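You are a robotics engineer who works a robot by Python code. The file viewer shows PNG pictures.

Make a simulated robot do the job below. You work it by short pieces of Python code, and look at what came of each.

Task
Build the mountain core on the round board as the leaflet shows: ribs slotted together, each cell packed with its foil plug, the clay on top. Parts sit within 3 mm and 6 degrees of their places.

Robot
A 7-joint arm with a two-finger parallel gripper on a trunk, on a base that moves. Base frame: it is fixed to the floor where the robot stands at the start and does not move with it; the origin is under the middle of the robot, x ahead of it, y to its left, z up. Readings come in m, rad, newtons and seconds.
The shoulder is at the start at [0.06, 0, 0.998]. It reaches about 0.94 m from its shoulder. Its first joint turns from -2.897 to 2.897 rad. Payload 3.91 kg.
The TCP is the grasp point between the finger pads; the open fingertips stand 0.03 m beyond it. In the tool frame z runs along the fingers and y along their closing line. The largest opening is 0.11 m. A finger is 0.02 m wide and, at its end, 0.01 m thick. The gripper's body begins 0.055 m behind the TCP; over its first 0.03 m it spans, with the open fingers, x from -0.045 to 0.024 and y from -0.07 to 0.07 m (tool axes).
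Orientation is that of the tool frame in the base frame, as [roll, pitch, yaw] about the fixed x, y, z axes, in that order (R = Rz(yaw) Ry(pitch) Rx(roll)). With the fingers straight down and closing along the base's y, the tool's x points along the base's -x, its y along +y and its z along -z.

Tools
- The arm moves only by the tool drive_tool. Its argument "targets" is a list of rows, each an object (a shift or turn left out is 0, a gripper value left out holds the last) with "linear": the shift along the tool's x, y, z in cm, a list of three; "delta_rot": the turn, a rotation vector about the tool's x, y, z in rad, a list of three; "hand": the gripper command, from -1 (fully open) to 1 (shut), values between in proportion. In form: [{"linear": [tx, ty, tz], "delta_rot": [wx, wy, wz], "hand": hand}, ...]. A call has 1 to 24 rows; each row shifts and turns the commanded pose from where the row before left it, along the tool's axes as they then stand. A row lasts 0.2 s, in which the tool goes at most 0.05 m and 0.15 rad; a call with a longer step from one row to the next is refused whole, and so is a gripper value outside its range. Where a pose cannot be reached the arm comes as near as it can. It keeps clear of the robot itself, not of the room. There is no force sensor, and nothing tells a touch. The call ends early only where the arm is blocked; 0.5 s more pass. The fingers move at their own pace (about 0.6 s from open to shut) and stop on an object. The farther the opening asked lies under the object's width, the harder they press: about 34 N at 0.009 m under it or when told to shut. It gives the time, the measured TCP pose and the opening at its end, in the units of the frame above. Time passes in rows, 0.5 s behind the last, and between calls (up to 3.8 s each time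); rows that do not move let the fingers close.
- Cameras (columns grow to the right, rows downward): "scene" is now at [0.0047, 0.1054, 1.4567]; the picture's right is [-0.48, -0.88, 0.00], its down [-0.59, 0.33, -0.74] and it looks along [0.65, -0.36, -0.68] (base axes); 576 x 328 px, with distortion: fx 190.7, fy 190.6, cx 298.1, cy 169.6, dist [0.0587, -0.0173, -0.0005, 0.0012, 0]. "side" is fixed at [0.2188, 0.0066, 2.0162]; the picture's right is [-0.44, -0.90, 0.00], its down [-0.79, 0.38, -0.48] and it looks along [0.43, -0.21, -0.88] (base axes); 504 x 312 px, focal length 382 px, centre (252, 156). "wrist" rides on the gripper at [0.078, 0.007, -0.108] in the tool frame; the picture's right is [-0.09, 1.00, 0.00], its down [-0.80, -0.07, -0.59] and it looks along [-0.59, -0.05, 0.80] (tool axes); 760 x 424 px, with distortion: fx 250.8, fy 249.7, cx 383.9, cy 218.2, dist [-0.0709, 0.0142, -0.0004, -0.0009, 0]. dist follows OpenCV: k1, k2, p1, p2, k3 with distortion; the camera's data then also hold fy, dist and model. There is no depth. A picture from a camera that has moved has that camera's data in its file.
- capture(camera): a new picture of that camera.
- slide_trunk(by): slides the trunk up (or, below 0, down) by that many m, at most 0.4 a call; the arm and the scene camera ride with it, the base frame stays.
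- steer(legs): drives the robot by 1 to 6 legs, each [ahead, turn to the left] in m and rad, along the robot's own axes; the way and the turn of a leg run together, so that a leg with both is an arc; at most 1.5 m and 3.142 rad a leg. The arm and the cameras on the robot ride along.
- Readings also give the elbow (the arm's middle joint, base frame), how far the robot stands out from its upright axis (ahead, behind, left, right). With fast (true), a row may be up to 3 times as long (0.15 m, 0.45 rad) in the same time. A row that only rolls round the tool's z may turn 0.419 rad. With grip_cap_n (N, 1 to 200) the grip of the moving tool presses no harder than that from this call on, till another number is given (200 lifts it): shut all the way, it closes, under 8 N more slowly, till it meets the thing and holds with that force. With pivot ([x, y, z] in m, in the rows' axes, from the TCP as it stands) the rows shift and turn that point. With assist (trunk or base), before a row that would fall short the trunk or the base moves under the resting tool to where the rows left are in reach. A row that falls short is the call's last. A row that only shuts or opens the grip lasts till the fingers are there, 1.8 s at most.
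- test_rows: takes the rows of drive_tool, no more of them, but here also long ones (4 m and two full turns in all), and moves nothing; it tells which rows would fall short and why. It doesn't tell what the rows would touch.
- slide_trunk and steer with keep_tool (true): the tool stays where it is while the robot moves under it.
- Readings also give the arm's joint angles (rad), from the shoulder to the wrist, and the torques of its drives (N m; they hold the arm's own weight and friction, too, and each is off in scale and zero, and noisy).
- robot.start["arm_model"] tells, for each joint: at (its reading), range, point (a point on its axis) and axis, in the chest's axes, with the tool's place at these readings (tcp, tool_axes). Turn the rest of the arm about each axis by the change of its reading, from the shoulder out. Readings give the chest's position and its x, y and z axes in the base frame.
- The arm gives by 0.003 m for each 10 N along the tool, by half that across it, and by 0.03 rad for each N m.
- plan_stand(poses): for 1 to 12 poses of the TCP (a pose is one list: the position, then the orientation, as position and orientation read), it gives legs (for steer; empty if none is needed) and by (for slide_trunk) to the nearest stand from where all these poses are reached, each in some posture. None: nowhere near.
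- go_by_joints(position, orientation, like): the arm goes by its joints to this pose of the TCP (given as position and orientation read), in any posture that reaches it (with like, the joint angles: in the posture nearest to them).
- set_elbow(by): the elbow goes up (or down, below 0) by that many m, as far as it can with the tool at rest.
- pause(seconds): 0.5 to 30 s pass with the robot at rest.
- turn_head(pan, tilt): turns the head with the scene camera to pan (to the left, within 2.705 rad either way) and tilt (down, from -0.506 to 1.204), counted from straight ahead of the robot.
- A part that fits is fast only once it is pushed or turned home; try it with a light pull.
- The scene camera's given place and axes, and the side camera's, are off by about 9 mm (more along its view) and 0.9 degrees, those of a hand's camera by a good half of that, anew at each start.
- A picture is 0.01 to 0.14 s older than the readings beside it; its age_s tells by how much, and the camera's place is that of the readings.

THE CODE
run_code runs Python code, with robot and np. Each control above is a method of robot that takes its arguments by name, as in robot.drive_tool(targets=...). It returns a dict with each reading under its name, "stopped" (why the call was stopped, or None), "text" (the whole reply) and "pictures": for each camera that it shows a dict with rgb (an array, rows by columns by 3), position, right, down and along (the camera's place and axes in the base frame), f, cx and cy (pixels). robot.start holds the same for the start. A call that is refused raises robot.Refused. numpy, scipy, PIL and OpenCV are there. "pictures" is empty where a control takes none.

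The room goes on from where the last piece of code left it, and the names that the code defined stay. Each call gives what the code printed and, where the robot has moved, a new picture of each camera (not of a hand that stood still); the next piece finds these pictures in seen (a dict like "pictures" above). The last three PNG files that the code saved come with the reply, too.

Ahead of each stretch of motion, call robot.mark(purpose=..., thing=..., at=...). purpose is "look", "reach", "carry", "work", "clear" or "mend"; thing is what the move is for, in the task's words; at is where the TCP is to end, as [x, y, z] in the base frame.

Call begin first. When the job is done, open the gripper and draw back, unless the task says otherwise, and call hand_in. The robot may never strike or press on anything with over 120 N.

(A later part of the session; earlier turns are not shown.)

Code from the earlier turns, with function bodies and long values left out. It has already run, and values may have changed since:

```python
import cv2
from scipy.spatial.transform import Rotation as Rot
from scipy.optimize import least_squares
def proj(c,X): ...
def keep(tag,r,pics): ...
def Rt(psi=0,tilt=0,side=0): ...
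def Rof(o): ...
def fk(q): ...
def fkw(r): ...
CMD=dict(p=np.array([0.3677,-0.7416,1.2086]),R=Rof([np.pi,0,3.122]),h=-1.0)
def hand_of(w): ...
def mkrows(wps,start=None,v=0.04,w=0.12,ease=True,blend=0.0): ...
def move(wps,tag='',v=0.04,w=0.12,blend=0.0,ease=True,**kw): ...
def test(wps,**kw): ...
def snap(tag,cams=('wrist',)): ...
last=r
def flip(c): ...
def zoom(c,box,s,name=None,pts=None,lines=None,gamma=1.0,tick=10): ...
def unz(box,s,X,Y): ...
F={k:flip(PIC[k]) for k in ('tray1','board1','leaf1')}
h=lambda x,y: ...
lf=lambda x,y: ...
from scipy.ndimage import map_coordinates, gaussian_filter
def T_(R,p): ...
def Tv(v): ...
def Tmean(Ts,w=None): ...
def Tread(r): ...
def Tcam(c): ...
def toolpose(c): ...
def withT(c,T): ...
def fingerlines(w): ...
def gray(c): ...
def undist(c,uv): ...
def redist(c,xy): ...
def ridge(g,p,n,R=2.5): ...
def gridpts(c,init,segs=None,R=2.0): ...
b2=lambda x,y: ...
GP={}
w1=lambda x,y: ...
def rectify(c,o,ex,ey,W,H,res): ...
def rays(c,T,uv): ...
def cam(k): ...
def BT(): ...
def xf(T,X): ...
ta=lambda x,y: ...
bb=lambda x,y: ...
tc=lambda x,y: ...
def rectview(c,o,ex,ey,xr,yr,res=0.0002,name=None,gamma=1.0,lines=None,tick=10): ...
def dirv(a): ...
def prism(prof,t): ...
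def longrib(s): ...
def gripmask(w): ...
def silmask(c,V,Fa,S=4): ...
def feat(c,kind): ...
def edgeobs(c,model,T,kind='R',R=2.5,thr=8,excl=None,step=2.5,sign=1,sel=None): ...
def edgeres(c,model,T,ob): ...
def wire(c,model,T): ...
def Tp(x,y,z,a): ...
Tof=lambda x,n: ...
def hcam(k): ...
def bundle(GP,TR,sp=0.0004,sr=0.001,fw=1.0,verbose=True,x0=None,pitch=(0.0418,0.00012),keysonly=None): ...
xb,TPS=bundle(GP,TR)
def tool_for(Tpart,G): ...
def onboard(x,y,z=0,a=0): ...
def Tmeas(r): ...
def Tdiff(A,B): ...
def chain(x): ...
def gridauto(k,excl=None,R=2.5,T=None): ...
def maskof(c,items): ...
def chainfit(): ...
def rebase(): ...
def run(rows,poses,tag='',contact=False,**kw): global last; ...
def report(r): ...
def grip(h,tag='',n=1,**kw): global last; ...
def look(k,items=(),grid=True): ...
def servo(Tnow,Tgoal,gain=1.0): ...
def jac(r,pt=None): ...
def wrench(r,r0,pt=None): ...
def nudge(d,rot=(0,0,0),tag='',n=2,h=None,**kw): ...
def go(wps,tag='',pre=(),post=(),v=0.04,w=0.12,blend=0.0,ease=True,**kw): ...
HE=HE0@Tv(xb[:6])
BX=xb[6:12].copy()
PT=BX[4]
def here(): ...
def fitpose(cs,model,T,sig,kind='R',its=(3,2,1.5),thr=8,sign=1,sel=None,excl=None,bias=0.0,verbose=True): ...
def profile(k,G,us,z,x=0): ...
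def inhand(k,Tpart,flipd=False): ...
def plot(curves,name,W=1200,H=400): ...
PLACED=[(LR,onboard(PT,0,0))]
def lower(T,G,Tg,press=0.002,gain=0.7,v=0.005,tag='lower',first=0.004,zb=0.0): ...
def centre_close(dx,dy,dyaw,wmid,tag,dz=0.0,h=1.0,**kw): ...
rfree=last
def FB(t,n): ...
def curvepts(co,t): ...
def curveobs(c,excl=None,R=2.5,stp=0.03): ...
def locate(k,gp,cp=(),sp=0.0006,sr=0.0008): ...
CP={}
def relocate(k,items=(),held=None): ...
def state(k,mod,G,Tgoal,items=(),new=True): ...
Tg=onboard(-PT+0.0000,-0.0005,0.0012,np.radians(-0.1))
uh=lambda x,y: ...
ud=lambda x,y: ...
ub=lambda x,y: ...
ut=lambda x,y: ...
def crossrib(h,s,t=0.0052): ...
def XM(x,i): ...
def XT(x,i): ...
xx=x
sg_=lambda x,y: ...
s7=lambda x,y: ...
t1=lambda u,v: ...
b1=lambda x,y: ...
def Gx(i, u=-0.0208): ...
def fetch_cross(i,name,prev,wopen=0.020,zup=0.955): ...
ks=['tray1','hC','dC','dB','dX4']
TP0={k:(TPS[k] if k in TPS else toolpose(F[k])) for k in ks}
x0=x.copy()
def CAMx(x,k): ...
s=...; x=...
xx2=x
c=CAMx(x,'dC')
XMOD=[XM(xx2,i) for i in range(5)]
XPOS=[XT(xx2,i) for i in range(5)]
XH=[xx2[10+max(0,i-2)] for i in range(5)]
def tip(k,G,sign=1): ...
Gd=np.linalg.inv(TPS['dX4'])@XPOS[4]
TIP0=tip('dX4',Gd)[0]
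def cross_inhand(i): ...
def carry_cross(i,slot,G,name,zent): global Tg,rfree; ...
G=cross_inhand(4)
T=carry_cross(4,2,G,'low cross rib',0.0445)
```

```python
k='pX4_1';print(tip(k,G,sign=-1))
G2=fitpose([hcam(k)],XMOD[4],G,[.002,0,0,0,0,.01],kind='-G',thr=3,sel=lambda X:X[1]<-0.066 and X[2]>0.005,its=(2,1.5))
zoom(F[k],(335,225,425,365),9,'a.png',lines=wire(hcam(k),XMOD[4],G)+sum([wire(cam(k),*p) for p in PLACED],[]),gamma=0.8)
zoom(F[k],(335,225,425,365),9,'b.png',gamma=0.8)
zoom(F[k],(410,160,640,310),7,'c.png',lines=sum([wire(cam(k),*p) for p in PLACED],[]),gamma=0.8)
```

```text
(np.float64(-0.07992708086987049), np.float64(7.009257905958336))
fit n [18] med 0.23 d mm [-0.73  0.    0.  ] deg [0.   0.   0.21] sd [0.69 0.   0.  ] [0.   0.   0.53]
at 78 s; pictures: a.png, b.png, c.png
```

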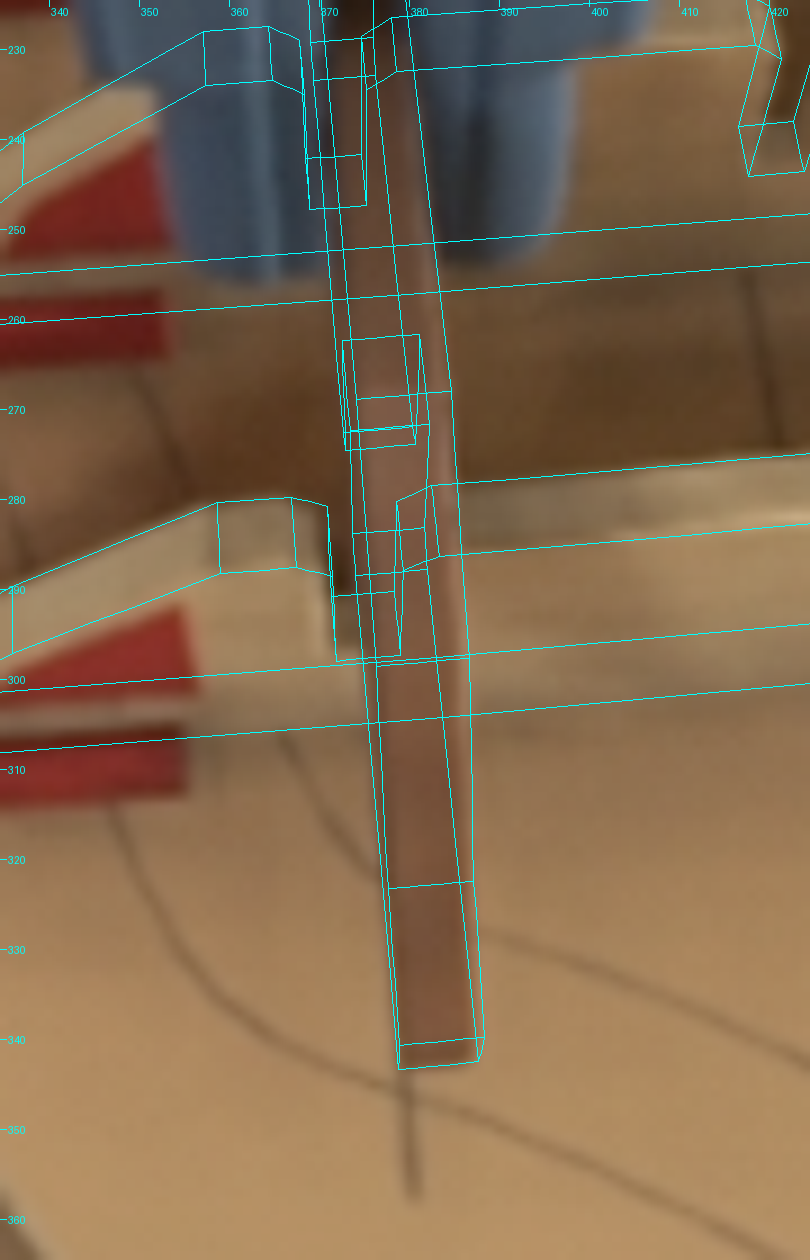

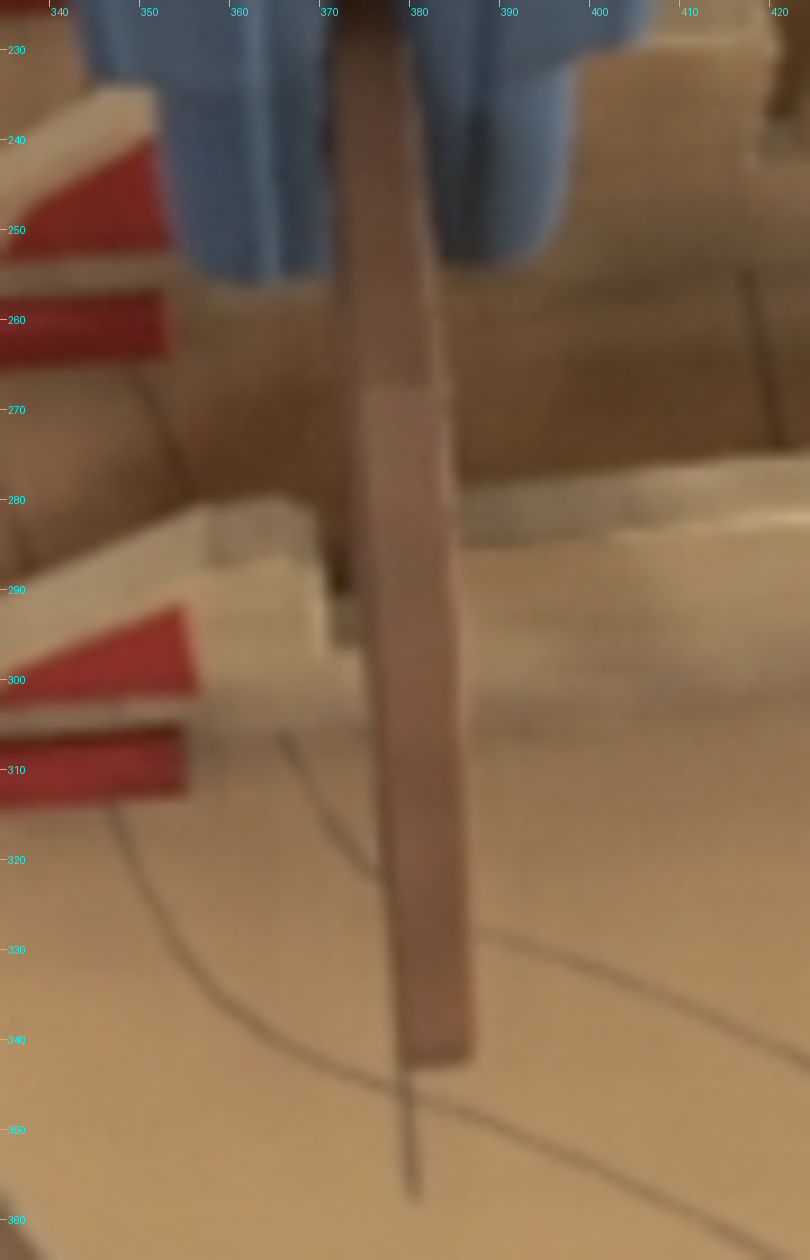

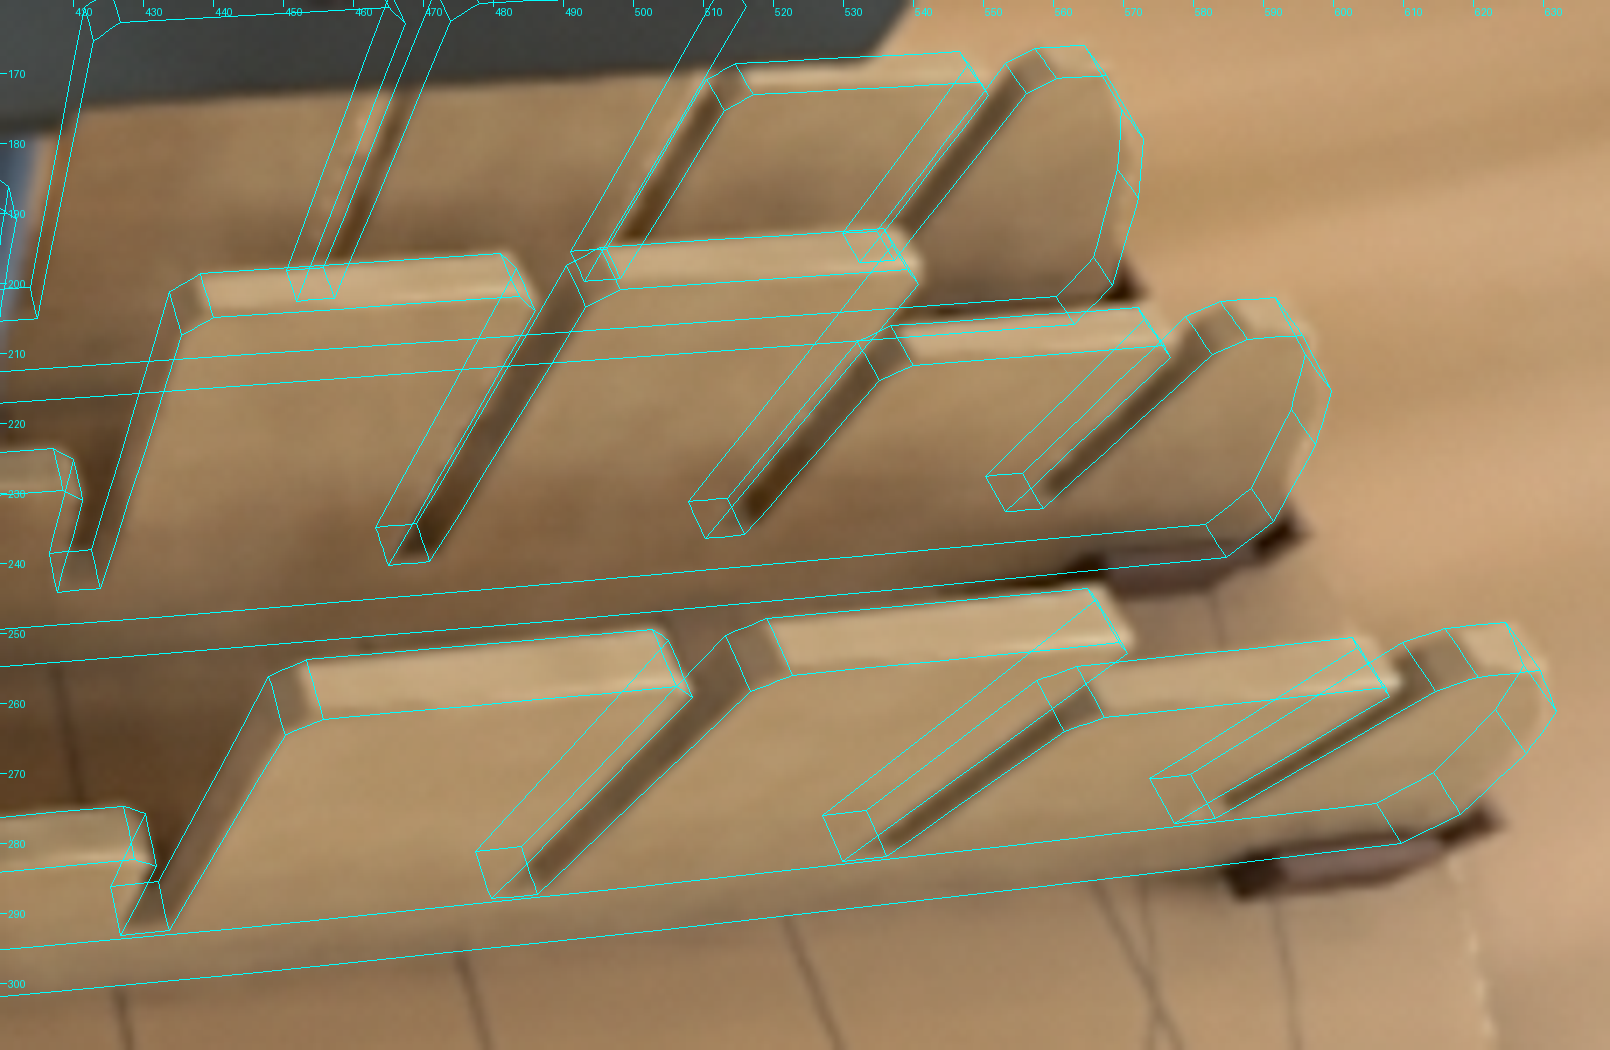

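```python
def wrench(r,r0,pt=None,show=True):
    d=np.array(r['joint torques'])-np.array(r0['joint torques']);sd=np.array([.5,.6,.5,.5,.1,.1,.07]);Rb=BT()[:3,:3]
    A=-jac(r,pt).T/sd[:,None];w=np.linalg.lstsq(np.r_[A,np.c_[np.zeros((3,3)),np.eye(3)/0.3]],np.r_[d/sd,0,0,0],rcond=None)[0];w=np.kron(np.eye(2),Rb.T)@w
    if show: print('force on tool (board axes)',np.round(w,2))
    return w
def err(T,G,Tg): return Tdiff(np.linalg.inv(BT())@T@G,np.linalg.inv(BT())@Tg)
NK=[0]
def step_to(T,mod,G,Tg,z,gain=0.7,v=0.006,first=0.003):
    """go down to z (m) over the goal, trimming the seen error; returns pose, error, load"""
    pg,Rg=tool_for(Tg,G);rebase();e=err(T,G,Tg);Rb=BT()[:3,:3]
    dR=Rot.from_rotvec(-gain*Rb@np.radians(e[3:])).as_matrix();R=dR@CMD['R']
    lever=(T@G)[:3,3]-T[:3,3]
    p=CMD['p']+Rb@np.array([-gain*e[0],-gain*e[1],z*1e3-e[2]])/1e3-(dR@lever-lever)
    go([([p[0],p[1],CMD['p'][2]-first],R,None),(p,R,None)],'down',v=v,contact=True)
    NK[0]+=1;k='s%d'%NK[0];T=state(k,mod,G,Tg,PLACED);w=wrench(last,rfree,(T@G)[:3,3]);return T,err(T,G,Tg),w
def feed(T,mod,G,Tg,zs,gain=0.7):
    for n,z in enumerate(zs):
        T,e,w=step_to(T,mod,G,Tg,z,gain=gain if n==0 else 0.5,v=0.005 if n==0 else 0.008)
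        if z>0 and (e[2]-z*1e3>2.0 or w[2]>4): print('HELD UP at',e[2]);return T,False
    return T,True
G=G@Tp(-0.0003,-0.0002,0,0)
T,ok=feed(T,XMOD[4],G,Tg,[0.035,0.012,-0.0015])
k='s%d'%NK[0];zoom(hcam(k),(150,165,610,424),3,'a.png',lines=wire(hcam(k),XMOD[4],G)+sum([wire(cam(k),*p) for p in PLACED],[]),pts=[p for *_,p in GP[k]+CP[k]])
```

```text
down rows 4
t 79.5 pos [0.6594 0.1098 0.8971] meas-cmd [ 0.12  0.34 -0.05 -0.19  0.02  0.27] w 0.0043 stop None
   q [-0.913, 1.082, 0.164, 1.016, -0.169, 1.056, 1.22] tau [0.32, -20.33, 1.09, -5.76, 0.06, 0.07, 0.03]
locate n 33 126 med px 0.18 shift [ 0.59 -0.03 -0.19  0.   -0.    0.03]
part - goal (mm, deg; board axes) [ 0.29  1.21 35.15 -0.09 -0.    0.18]
force on tool (board axes) [-0.08  0.01 -0.47 -0.05  0.    0.03]
down rows 4
t 80.6 pos [0.6593 0.1098 0.8742] meas-cmd [-0.01  0.83  0.36 -0.03  0.02  0.05] w 0.0043 stop None
   q [-0.915, 1.112, 0.159, 1.023, -0.169, 1.016, 1.227] tau [0.61, -20.12, 0.85, -5.17, 0.11, 0.22, 0.13]
locate n 32 125 med px 0.2 shift [-0.17 -0.3  -0.22 -0.    0.   -0.  ]
part - goal (mm, deg; board axes) [-0.11  0.37 12.83  0.08 -0.01 -0.13]
force on tool (board axes) [ 0.04  0.89 -0.17 -0.12 -0.    0.11]
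down rows 3
t 81.4 pos [0.6577 0.1095 0.8629] meas-cmd [-0.52  0.6   3.02  0.04 -0.14 -0.13] w 0.0043 stop None
   q [-0.916, 1.131, 0.155, 1.021, -0.171, 0.997, 1.229] tau [0.81, -18.32, 1.27, -4.51, 0.22, 0.32, 0.1]
locate n 32 125 med px 0.22 shift [ 0.51 -0.17 -0.66  0.   -0.    0.01]
part - goal (mm, deg; board axes) [-0.29  0.42  0.47  0.11 -0.13 -0.25]
force on tool (board axes) [ 0.14  1.02  2.09 -0.12 -0.1   0.08]
at 81 s; pictures: scene, wrist, side, a.png
```

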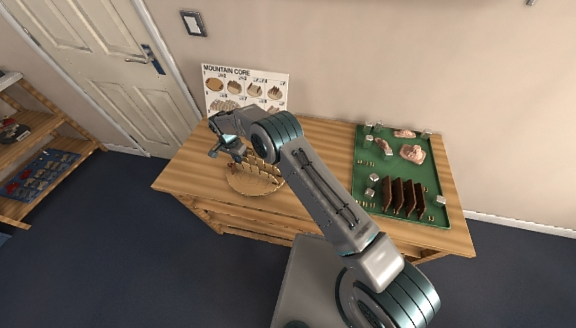

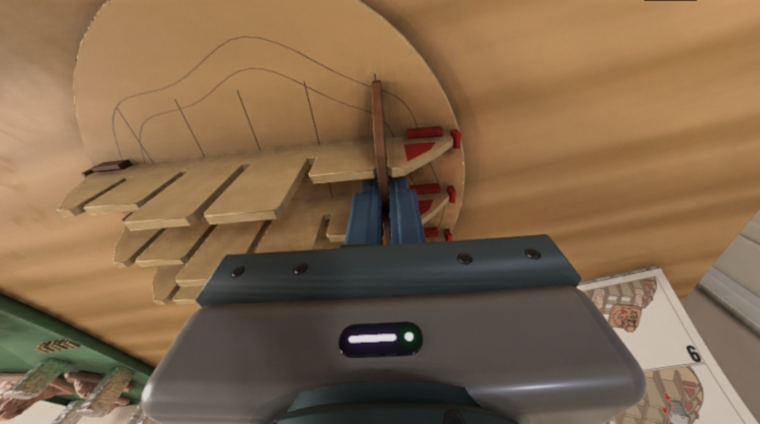

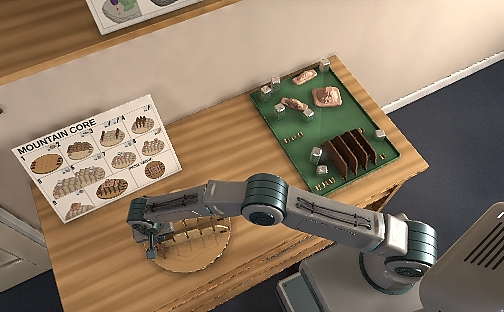

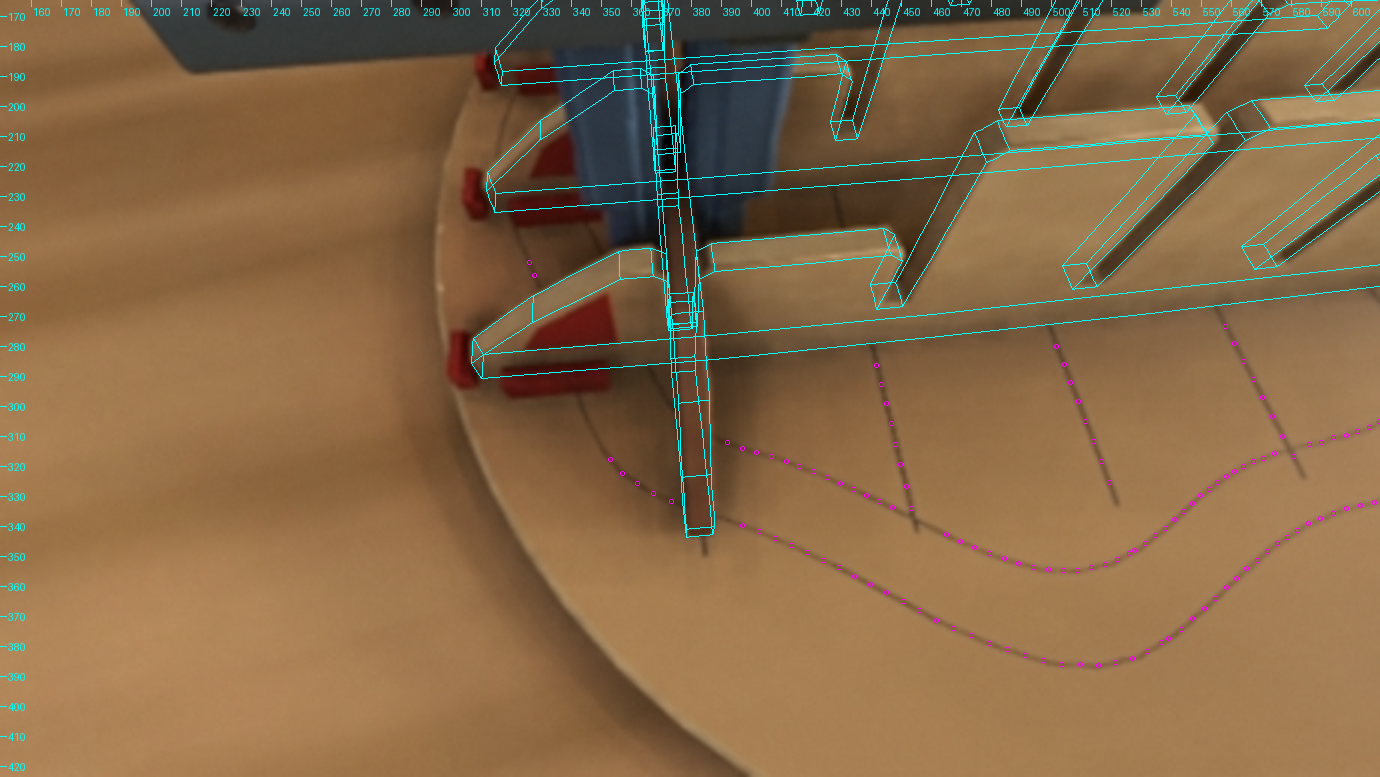

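```python
PLACED.append((XMOD[4],onboard(-0.0003,2*PT+0.0003,0,-np.pi/2)))
G=fetch_cross(3,'middle-height cross rib','low cross rib',wopen=0.020)
```

```text
t 82.8 pos [0.659  0.1093 0.8616] meas-cmd [ 0.    0.23  0.36  0.   -0.1  -0.07] w 0.0203 stop None
   q [-0.916, 1.133, 0.155, 1.023, -0.171, 0.995, 1.227] tau [0.45, -20.27, 1.01, -5.43, 0.06, 0.02, 0.0]
tomiddle-height cross rib rows 23
t 87.8 pos [ 0.6484 -0.6596  0.8618] meas-cmd [ 1.   -0.2  -0.96  0.06  0.07  0.07] w 0.0203 stop None
   q [0.6, 0.654, 0.115, 2.1, -0.173, 0.398, -0.398] tau [-0.06, -13.88, 0.77, -3.16, -0.03, 0.02, 0.06]
fit n [188] med 0.25 d mm [ 1.02 -0.14  0.  ] deg [ 0.  -1.1 -0.2] sd [0.06 0.2  0.  ] [0.   0.07 0.06]
[[ 0.0046 -1.      0.0006 -0.0197]
 [-0.9998 -0.0046  0.0201 -0.001 ]
 [-0.0201 -0.0007 -0.9998  0.0561]
 [ 0.      0.      0.      1.    ]]
at 88 s; pictures: scene, wrist, side, a.png
```

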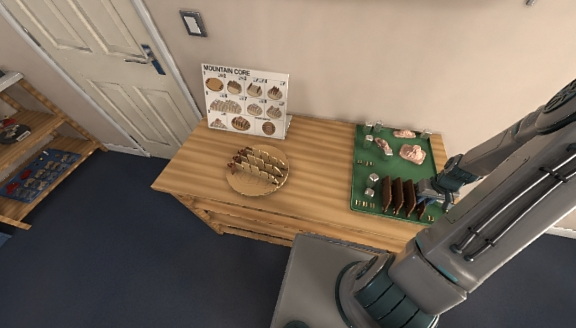

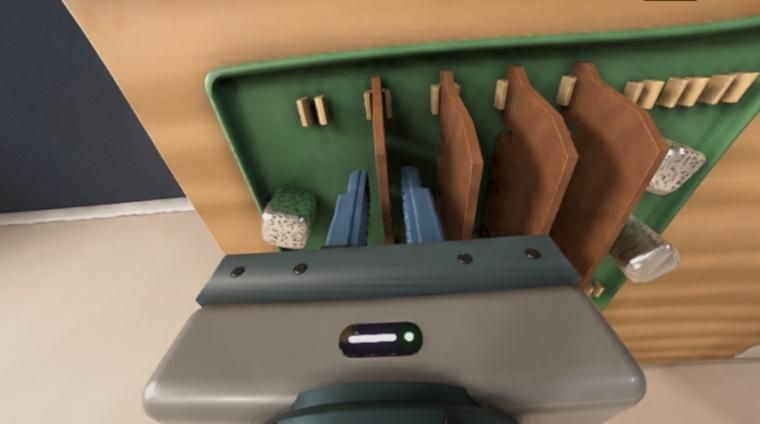

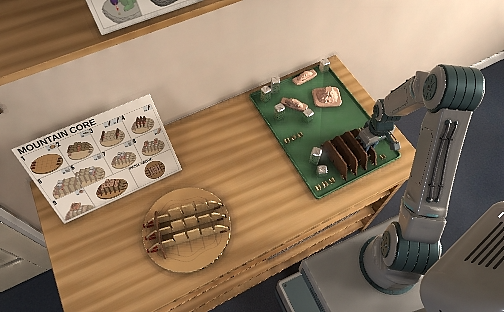

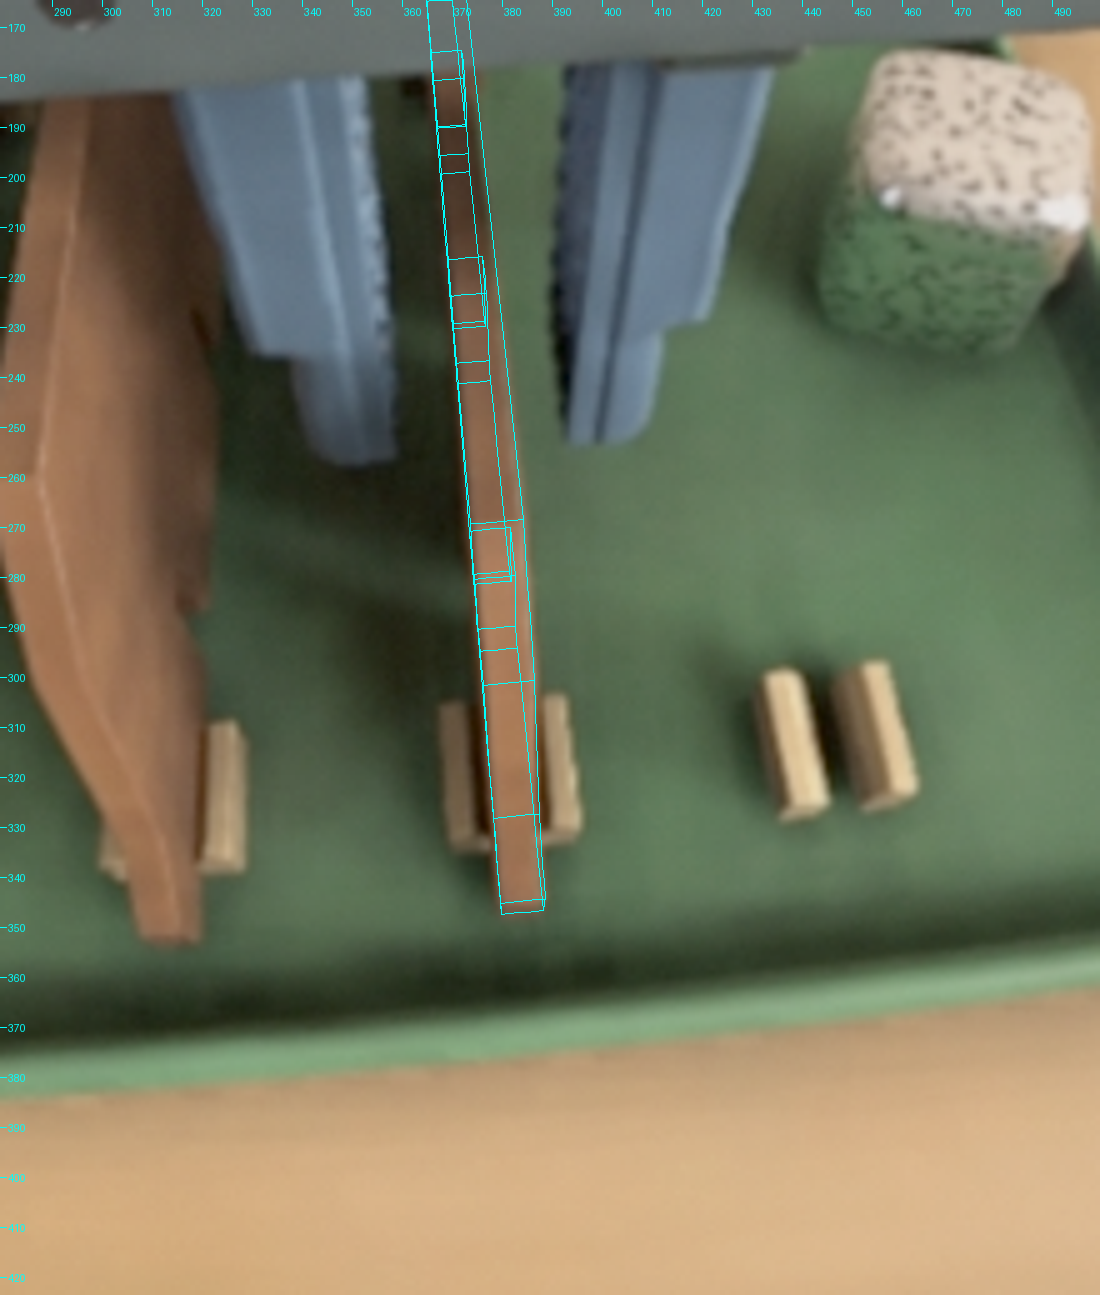

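```python
def take_cross(i,slot,name,zent):
    grip(1.0,'closeX');F['gX%d'%i]=flip(snap('gX%d'%i))
    assert 0.003<last['width']<0.006
    G=cross_inhand(i)@Tp(-0.0003,-0.0002,0,0)
    T=carry_cross(i,slot,G,name,zent);k='pX%d_1'%i;print('tip',tip(k,G,sign=-1))
    zoom(F[k],(335,225,425,375),7,'b.png',lines=wire(hcam(k),XMOD[i],G)+sum([wire(cam(k),*p) for p in PLACED],[]),gamma=0.8)
    return G,T
G,T=take_cross(3,-2,'middle-height cross rib',0.0573)
```

```text
t 88.4 pos [ 0.6482 -0.6594  0.8624] meas-cmd [ 0.88  0.14 -0.56 -0.01  0.07  0.13] w 0.0042 stop None
   q [0.599, 0.653, 0.115, 2.101, -0.173, 0.398, -0.398] tau [0.43, -13.73, 1.02, -2.79, 0.2, 0.03, 0.03]
tip shift mm -0.17 16.556399677750267
fit n [102] med 0.18 d mm [1.58 0.   0.  ] deg [ 0.   -0.98 -0.92] sd [0.18 0.   0.  ] [0.   0.09 0.16]
[-0.0196  0.      0.0569] pitch deg -0.05546064601824408
carry rows 19
t 92.6 pos [ 0.6323 -0.0545  0.935 ] meas-cmd [ 0.21  1.19  0.31  0.25 -0.17 -0.04] w 0.0042 stop None
   q [-0.684, 0.677, 0.229, 1.738, -0.209, 0.745, 1.168] tau [0.06, -15.6, 1.01, -4.84, -0.05, -0.06, 0.08]
locate n 27 115 med px 0.18 shift [ 0.45 -0.48 -0.37 -0.01 -0.    0.01]
part - goal (mm, deg; board axes) [ 0.61  1.13 61.11  0.25 -0.13  0.01]
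tip (np.float64(-0.07963038895656564), np.float64(6.292876404732567))
at 93 s; pictures: scene, wrist, side, a.png, b.png
```

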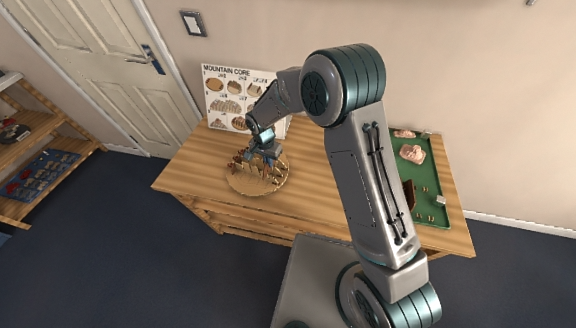

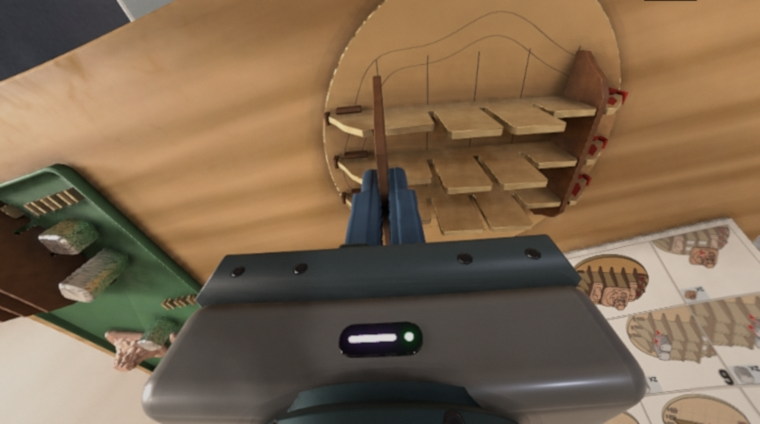

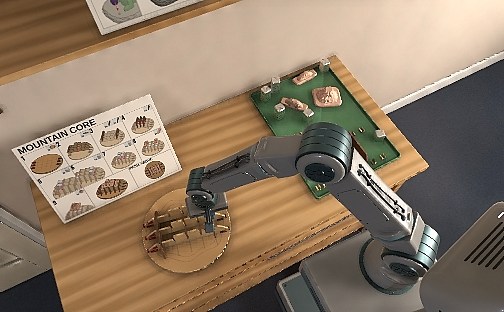

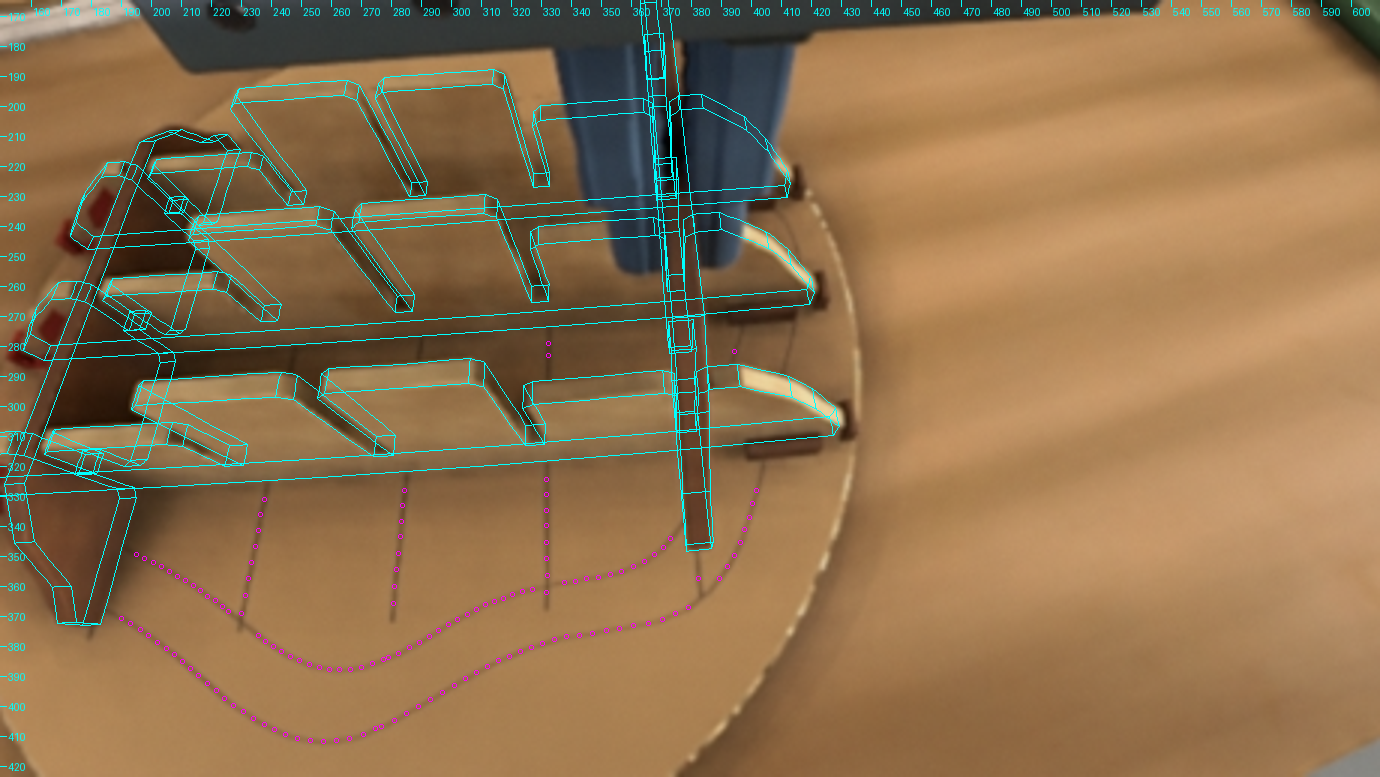

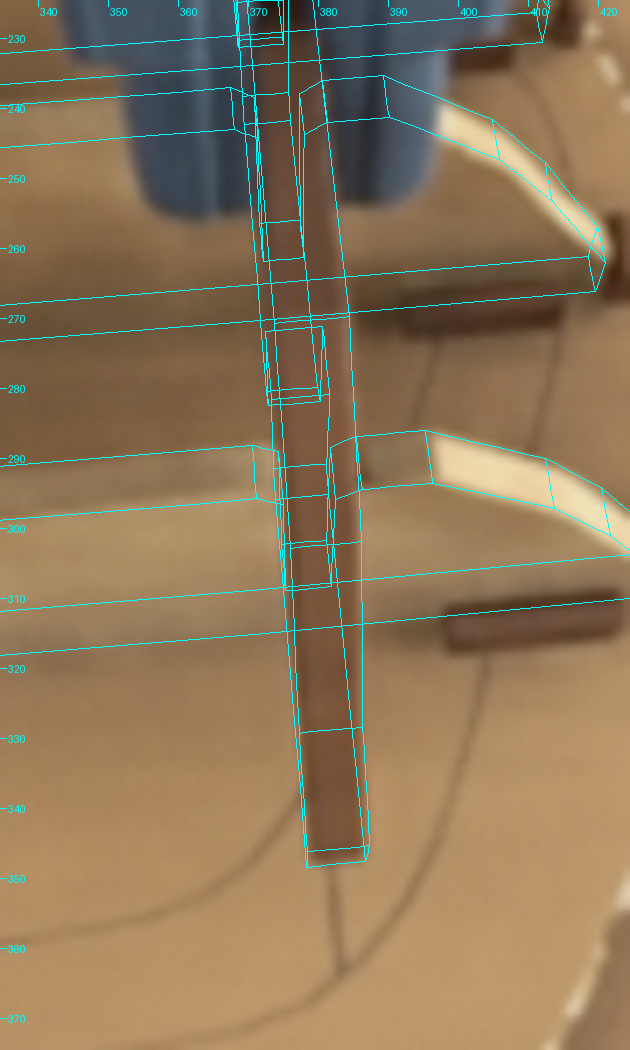

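```python
T,ok=feed(T,XMOD[3],G,Tg,[0.047,0.012,-0.001],gain=0.55)
k='s%d'%NK[0];zoom(hcam(k),(150,165,610,424),3,'a.png',lines=wire(hcam(k),XMOD[3],G))
```

```text
down rows 4
t 93.9 pos [ 0.6322 -0.0554  0.9204] meas-cmd [-0.03  0.51  0.22  0.34 -0.26  0.04] w 0.0042 stop None
   q [-0.689, 0.698, 0.222, 1.747, -0.216, 0.716, 1.171] tau [0.05, -15.2, 1.04, -4.67, 0.06, -0.14, 0.02]
locate n 27 116 med px 0.18 shift [ 0.09 -0.53  0.08 -0.   -0.    0.01]
part - goal (mm, deg; board axes) [-0.04 -0.31 47.72  0.25 -0.13  0.05]
force on tool (board axes) [ 0.01 -0.23  0.89 -0.08 -0.11 -0.04]
down rows 6
t 95.4 pos [ 0.6326 -0.0569  0.8866] meas-cmd [ 0.39 -0.59  1.49  0.26  0.14 -0.02] w 0.0042 stop None
   q [-0.698, 0.766, 0.206, 1.742, -0.223, 0.66, 1.175] tau [0.6, -16.19, 1.67, -4.65, 0.08, -0.03, 0.02]
locate n 24 113 med px 0.19 shift [-0.36  0.09 -0.72 -0.    0.    0.06]
part - goal (mm, deg; board axes) [ 0.02 -0.29 12.52 -0.04  0.31  0.04]
force on tool (board axes) [ 0.4   0.5  -1.17 -0.18 -0.15 -0.05]
down rows 3
t 96.4 pos [ 0.6312 -0.0553  0.8732] meas-cmd [-0.66 -0.1   2.22  0.06 -0.1   0.06] w 0.0042 stop None
   q [-0.712, 0.787, 0.192, 1.745, -0.234, 0.634, 1.187] tau [0.13, -14.95, 0.95, -3.51, -0.07, -0.01, 0.12]
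locate n 24 113 med px 0.21 shift [-0.29 -0.63 -0.16 -0.    0.    0.02]
part - goal (mm, deg; board axes) [-0.46 -1.15  0.63 -0.17 -0.13  0.06]
force on tool (board axes) [ 0.52  0.88  1.72 -0.14  0.16  0.01]
at 96 s; pictures: scene, wrist, side, a.png
```

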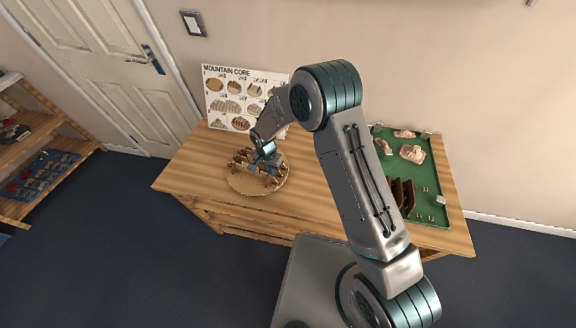

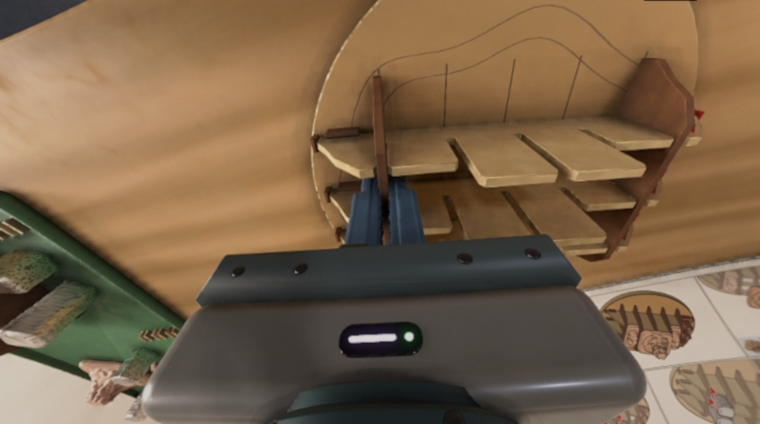

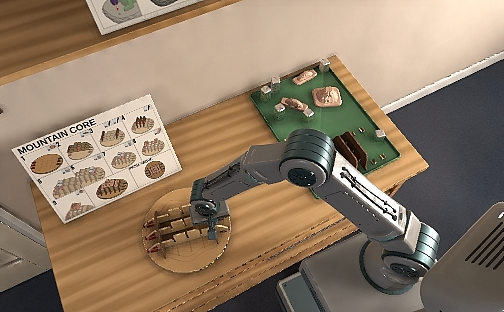

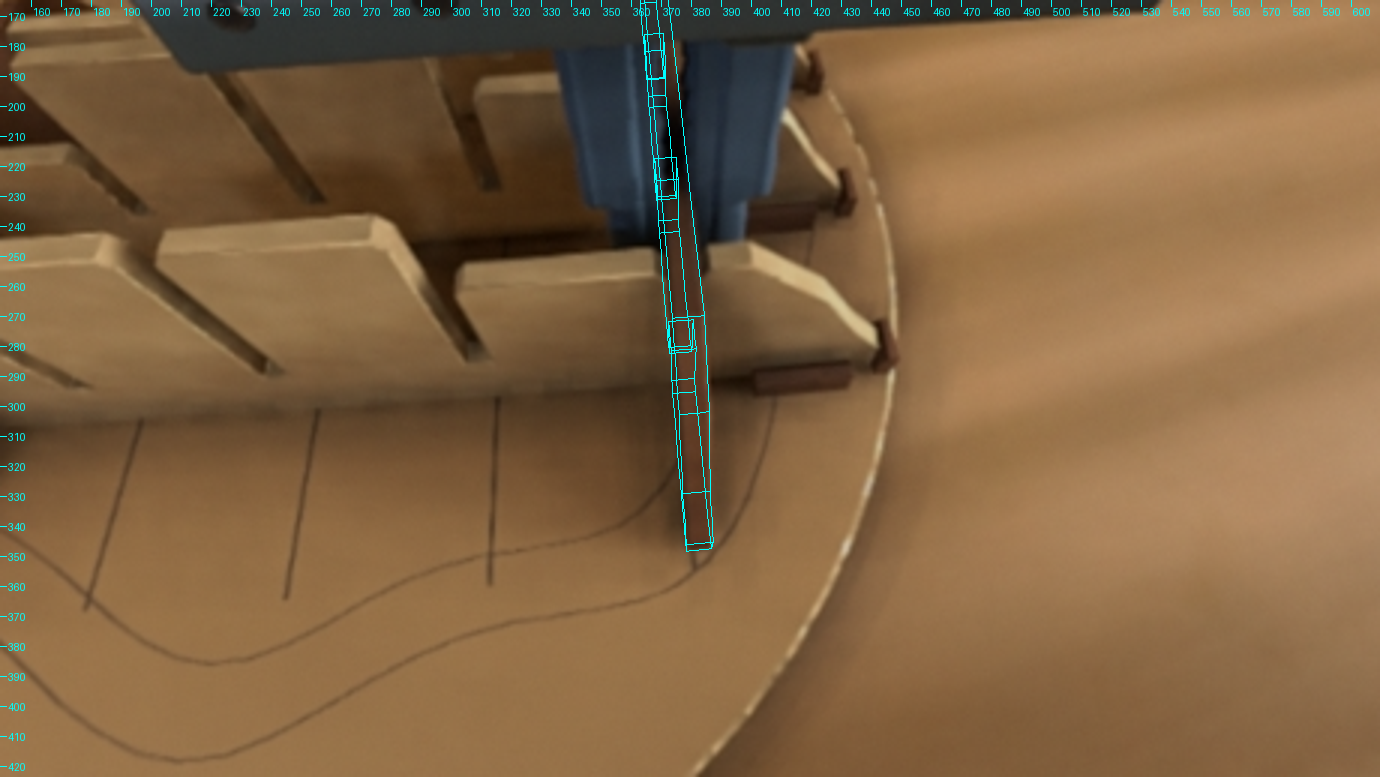

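```python
PLACED.append((XMOD[3],onboard(-0.0004,-2*PT-0.0008,0,-np.pi/2)))
G=fetch_cross(2,'first tall cross rib','middle-height cross rib',wopen=0.020)
```

```text
t 97.4 pos [ 0.6332 -0.0563  0.8724] meas-cmd [ 0.3  -0.19  0.54 -0.07  0.01  0.1 ] w 0.0199 stop None
   q [-0.714, 0.789, 0.192, 1.742, -0.234, 0.637, 1.187] tau [0.67, -16.5, 1.32, -4.02, 0.03, 0.04, 0.02]
tofirst tall cross rib rows 18
t 101.5 pos [ 0.647  -0.618   0.8814] meas-cmd [ 0.63 -0.43  0.74  0.16 -0.19  0.12] w 0.0199 stop None
   q [0.548, 0.581, 0.154, 2.173, -0.204, 0.4, -0.281] tau [-0.08, -12.84, 0.46, -2.38, -0.05, -0.01, 0.05]
fit n [198] med 0.24 d mm [ 0.69 -0.21  0.  ] deg [ 0.   -0.68 -0.16] sd [0.06 0.22 0.  ] [0.   0.05 0.06]
[[ 0.0042 -1.     -0.0036 -0.0195]
 [-0.9999 -0.0042  0.0147 -0.0005]
 [-0.0147  0.0036 -0.9999  0.076 ]
 [ 0.      0.      0.      1.    ]]
at 102 s; pictures: scene, wrist, side, a.png
```

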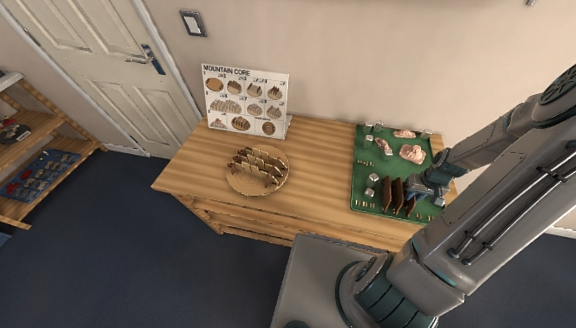

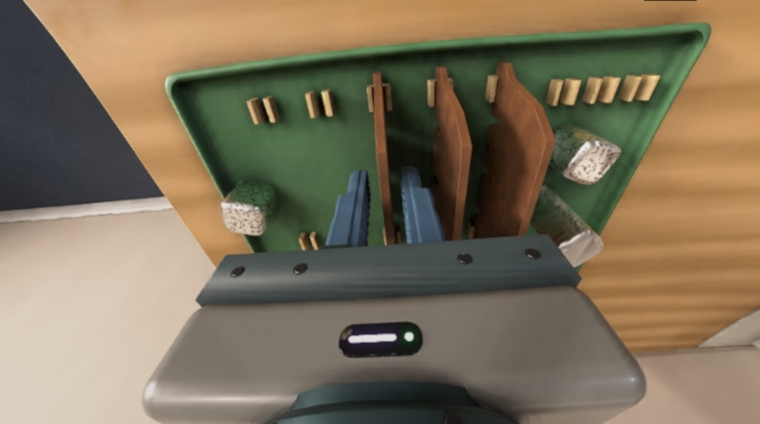

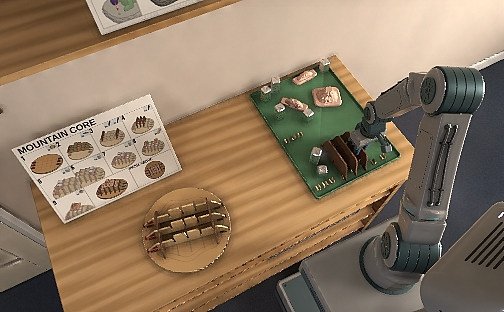

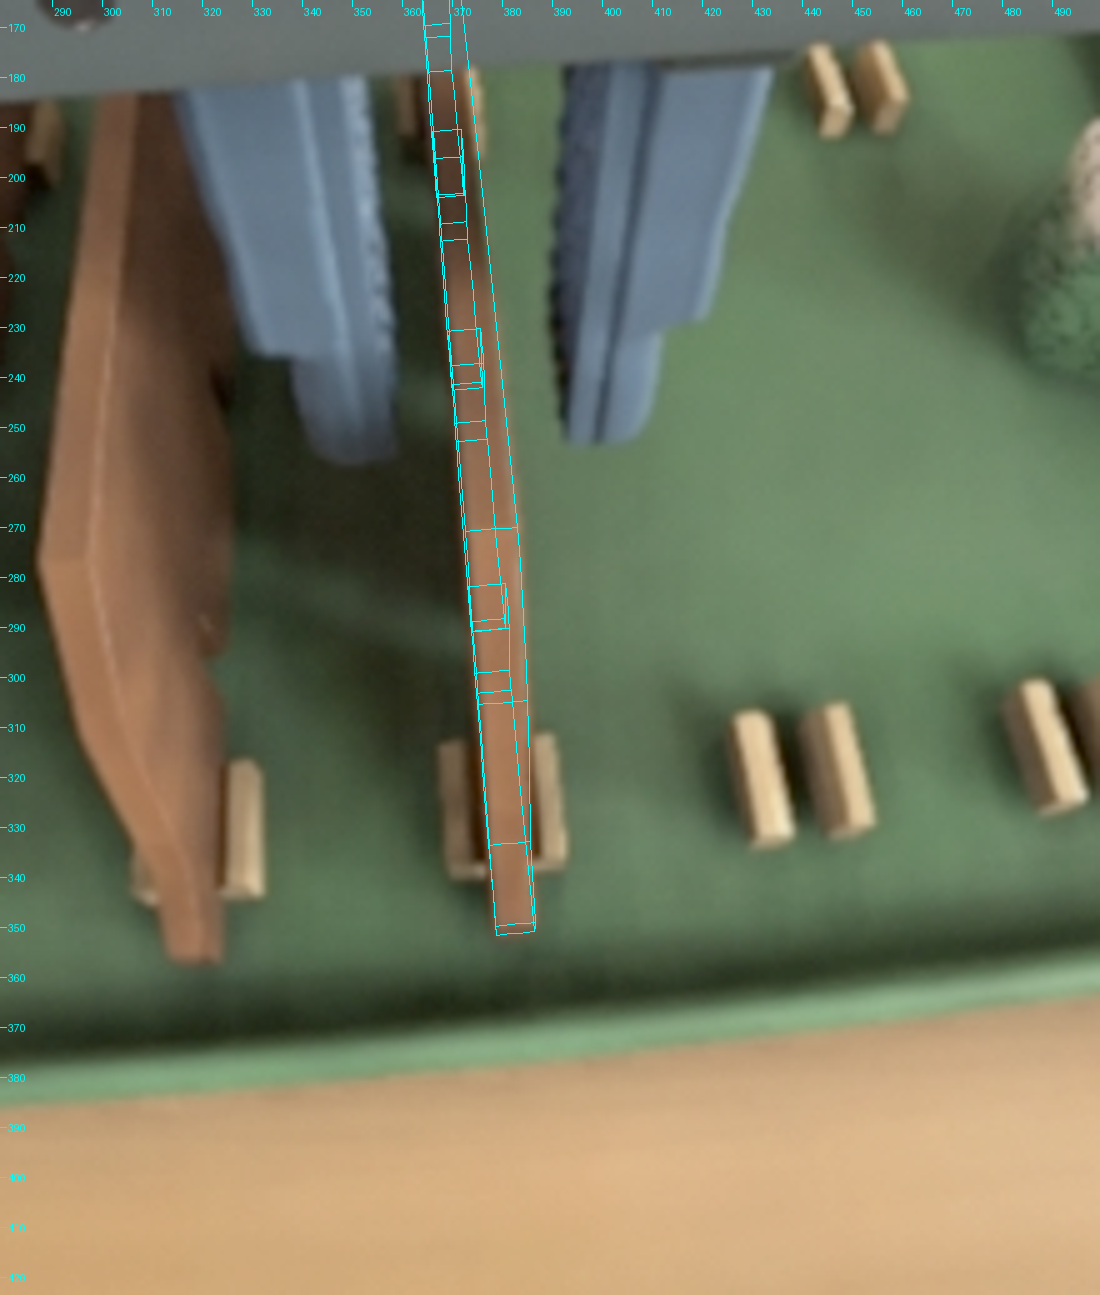

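```python
G,T=take_cross(2,1,'first tall cross rib',0.0753)
```

```text
t 102.1 pos [ 0.647  -0.6178  0.8814] meas-cmd [ 0.64 -0.32  0.76  0.16 -0.19  0.12] w 0.0043 stop None
   q [0.548, 0.581, 0.154, 2.173, -0.204, 0.4, -0.281] tau [0.48, -12.71, 0.81, -2.85, 0.07, 0.02, 0.04]
tip shift mm -0.33 15.073682525368108
fit n [110] med 0.19 d mm [2.46 0.   0.  ] deg [ 0.   -0.79 -1.74] sd [0.17 0.   0.  ] [0.   0.07 0.15]
[-0.0194  0.      0.076 ] pitch deg 0.20435495981978394
carry rows 19
t 106.6 pos [0.6545 0.0666 0.972 ] meas-cmd [ 0.83 -0.84  0.59  0.14  0.08  0.09] w 0.0043 stop None
   q [-0.78, 0.881, 0.323, 1.227, -0.284, 1.073, 1.274] tau [0.77, -18.77, 2.02, -5.46, 0.09, -0.04, -0.04]
locate n 18 114 med px 0.17 shift [ 0.06 -0.1  -0.14  0.   -0.    0.02]
part - goal (mm, deg; board axes) [ 0.81 -0.4  79.59  0.1   0.05  0.09]
tip (np.float64(-0.07963150276505764), np.float64(6.258411136471125))
at 107 s; pictures: scene, wrist, side, a.png, b.png
```

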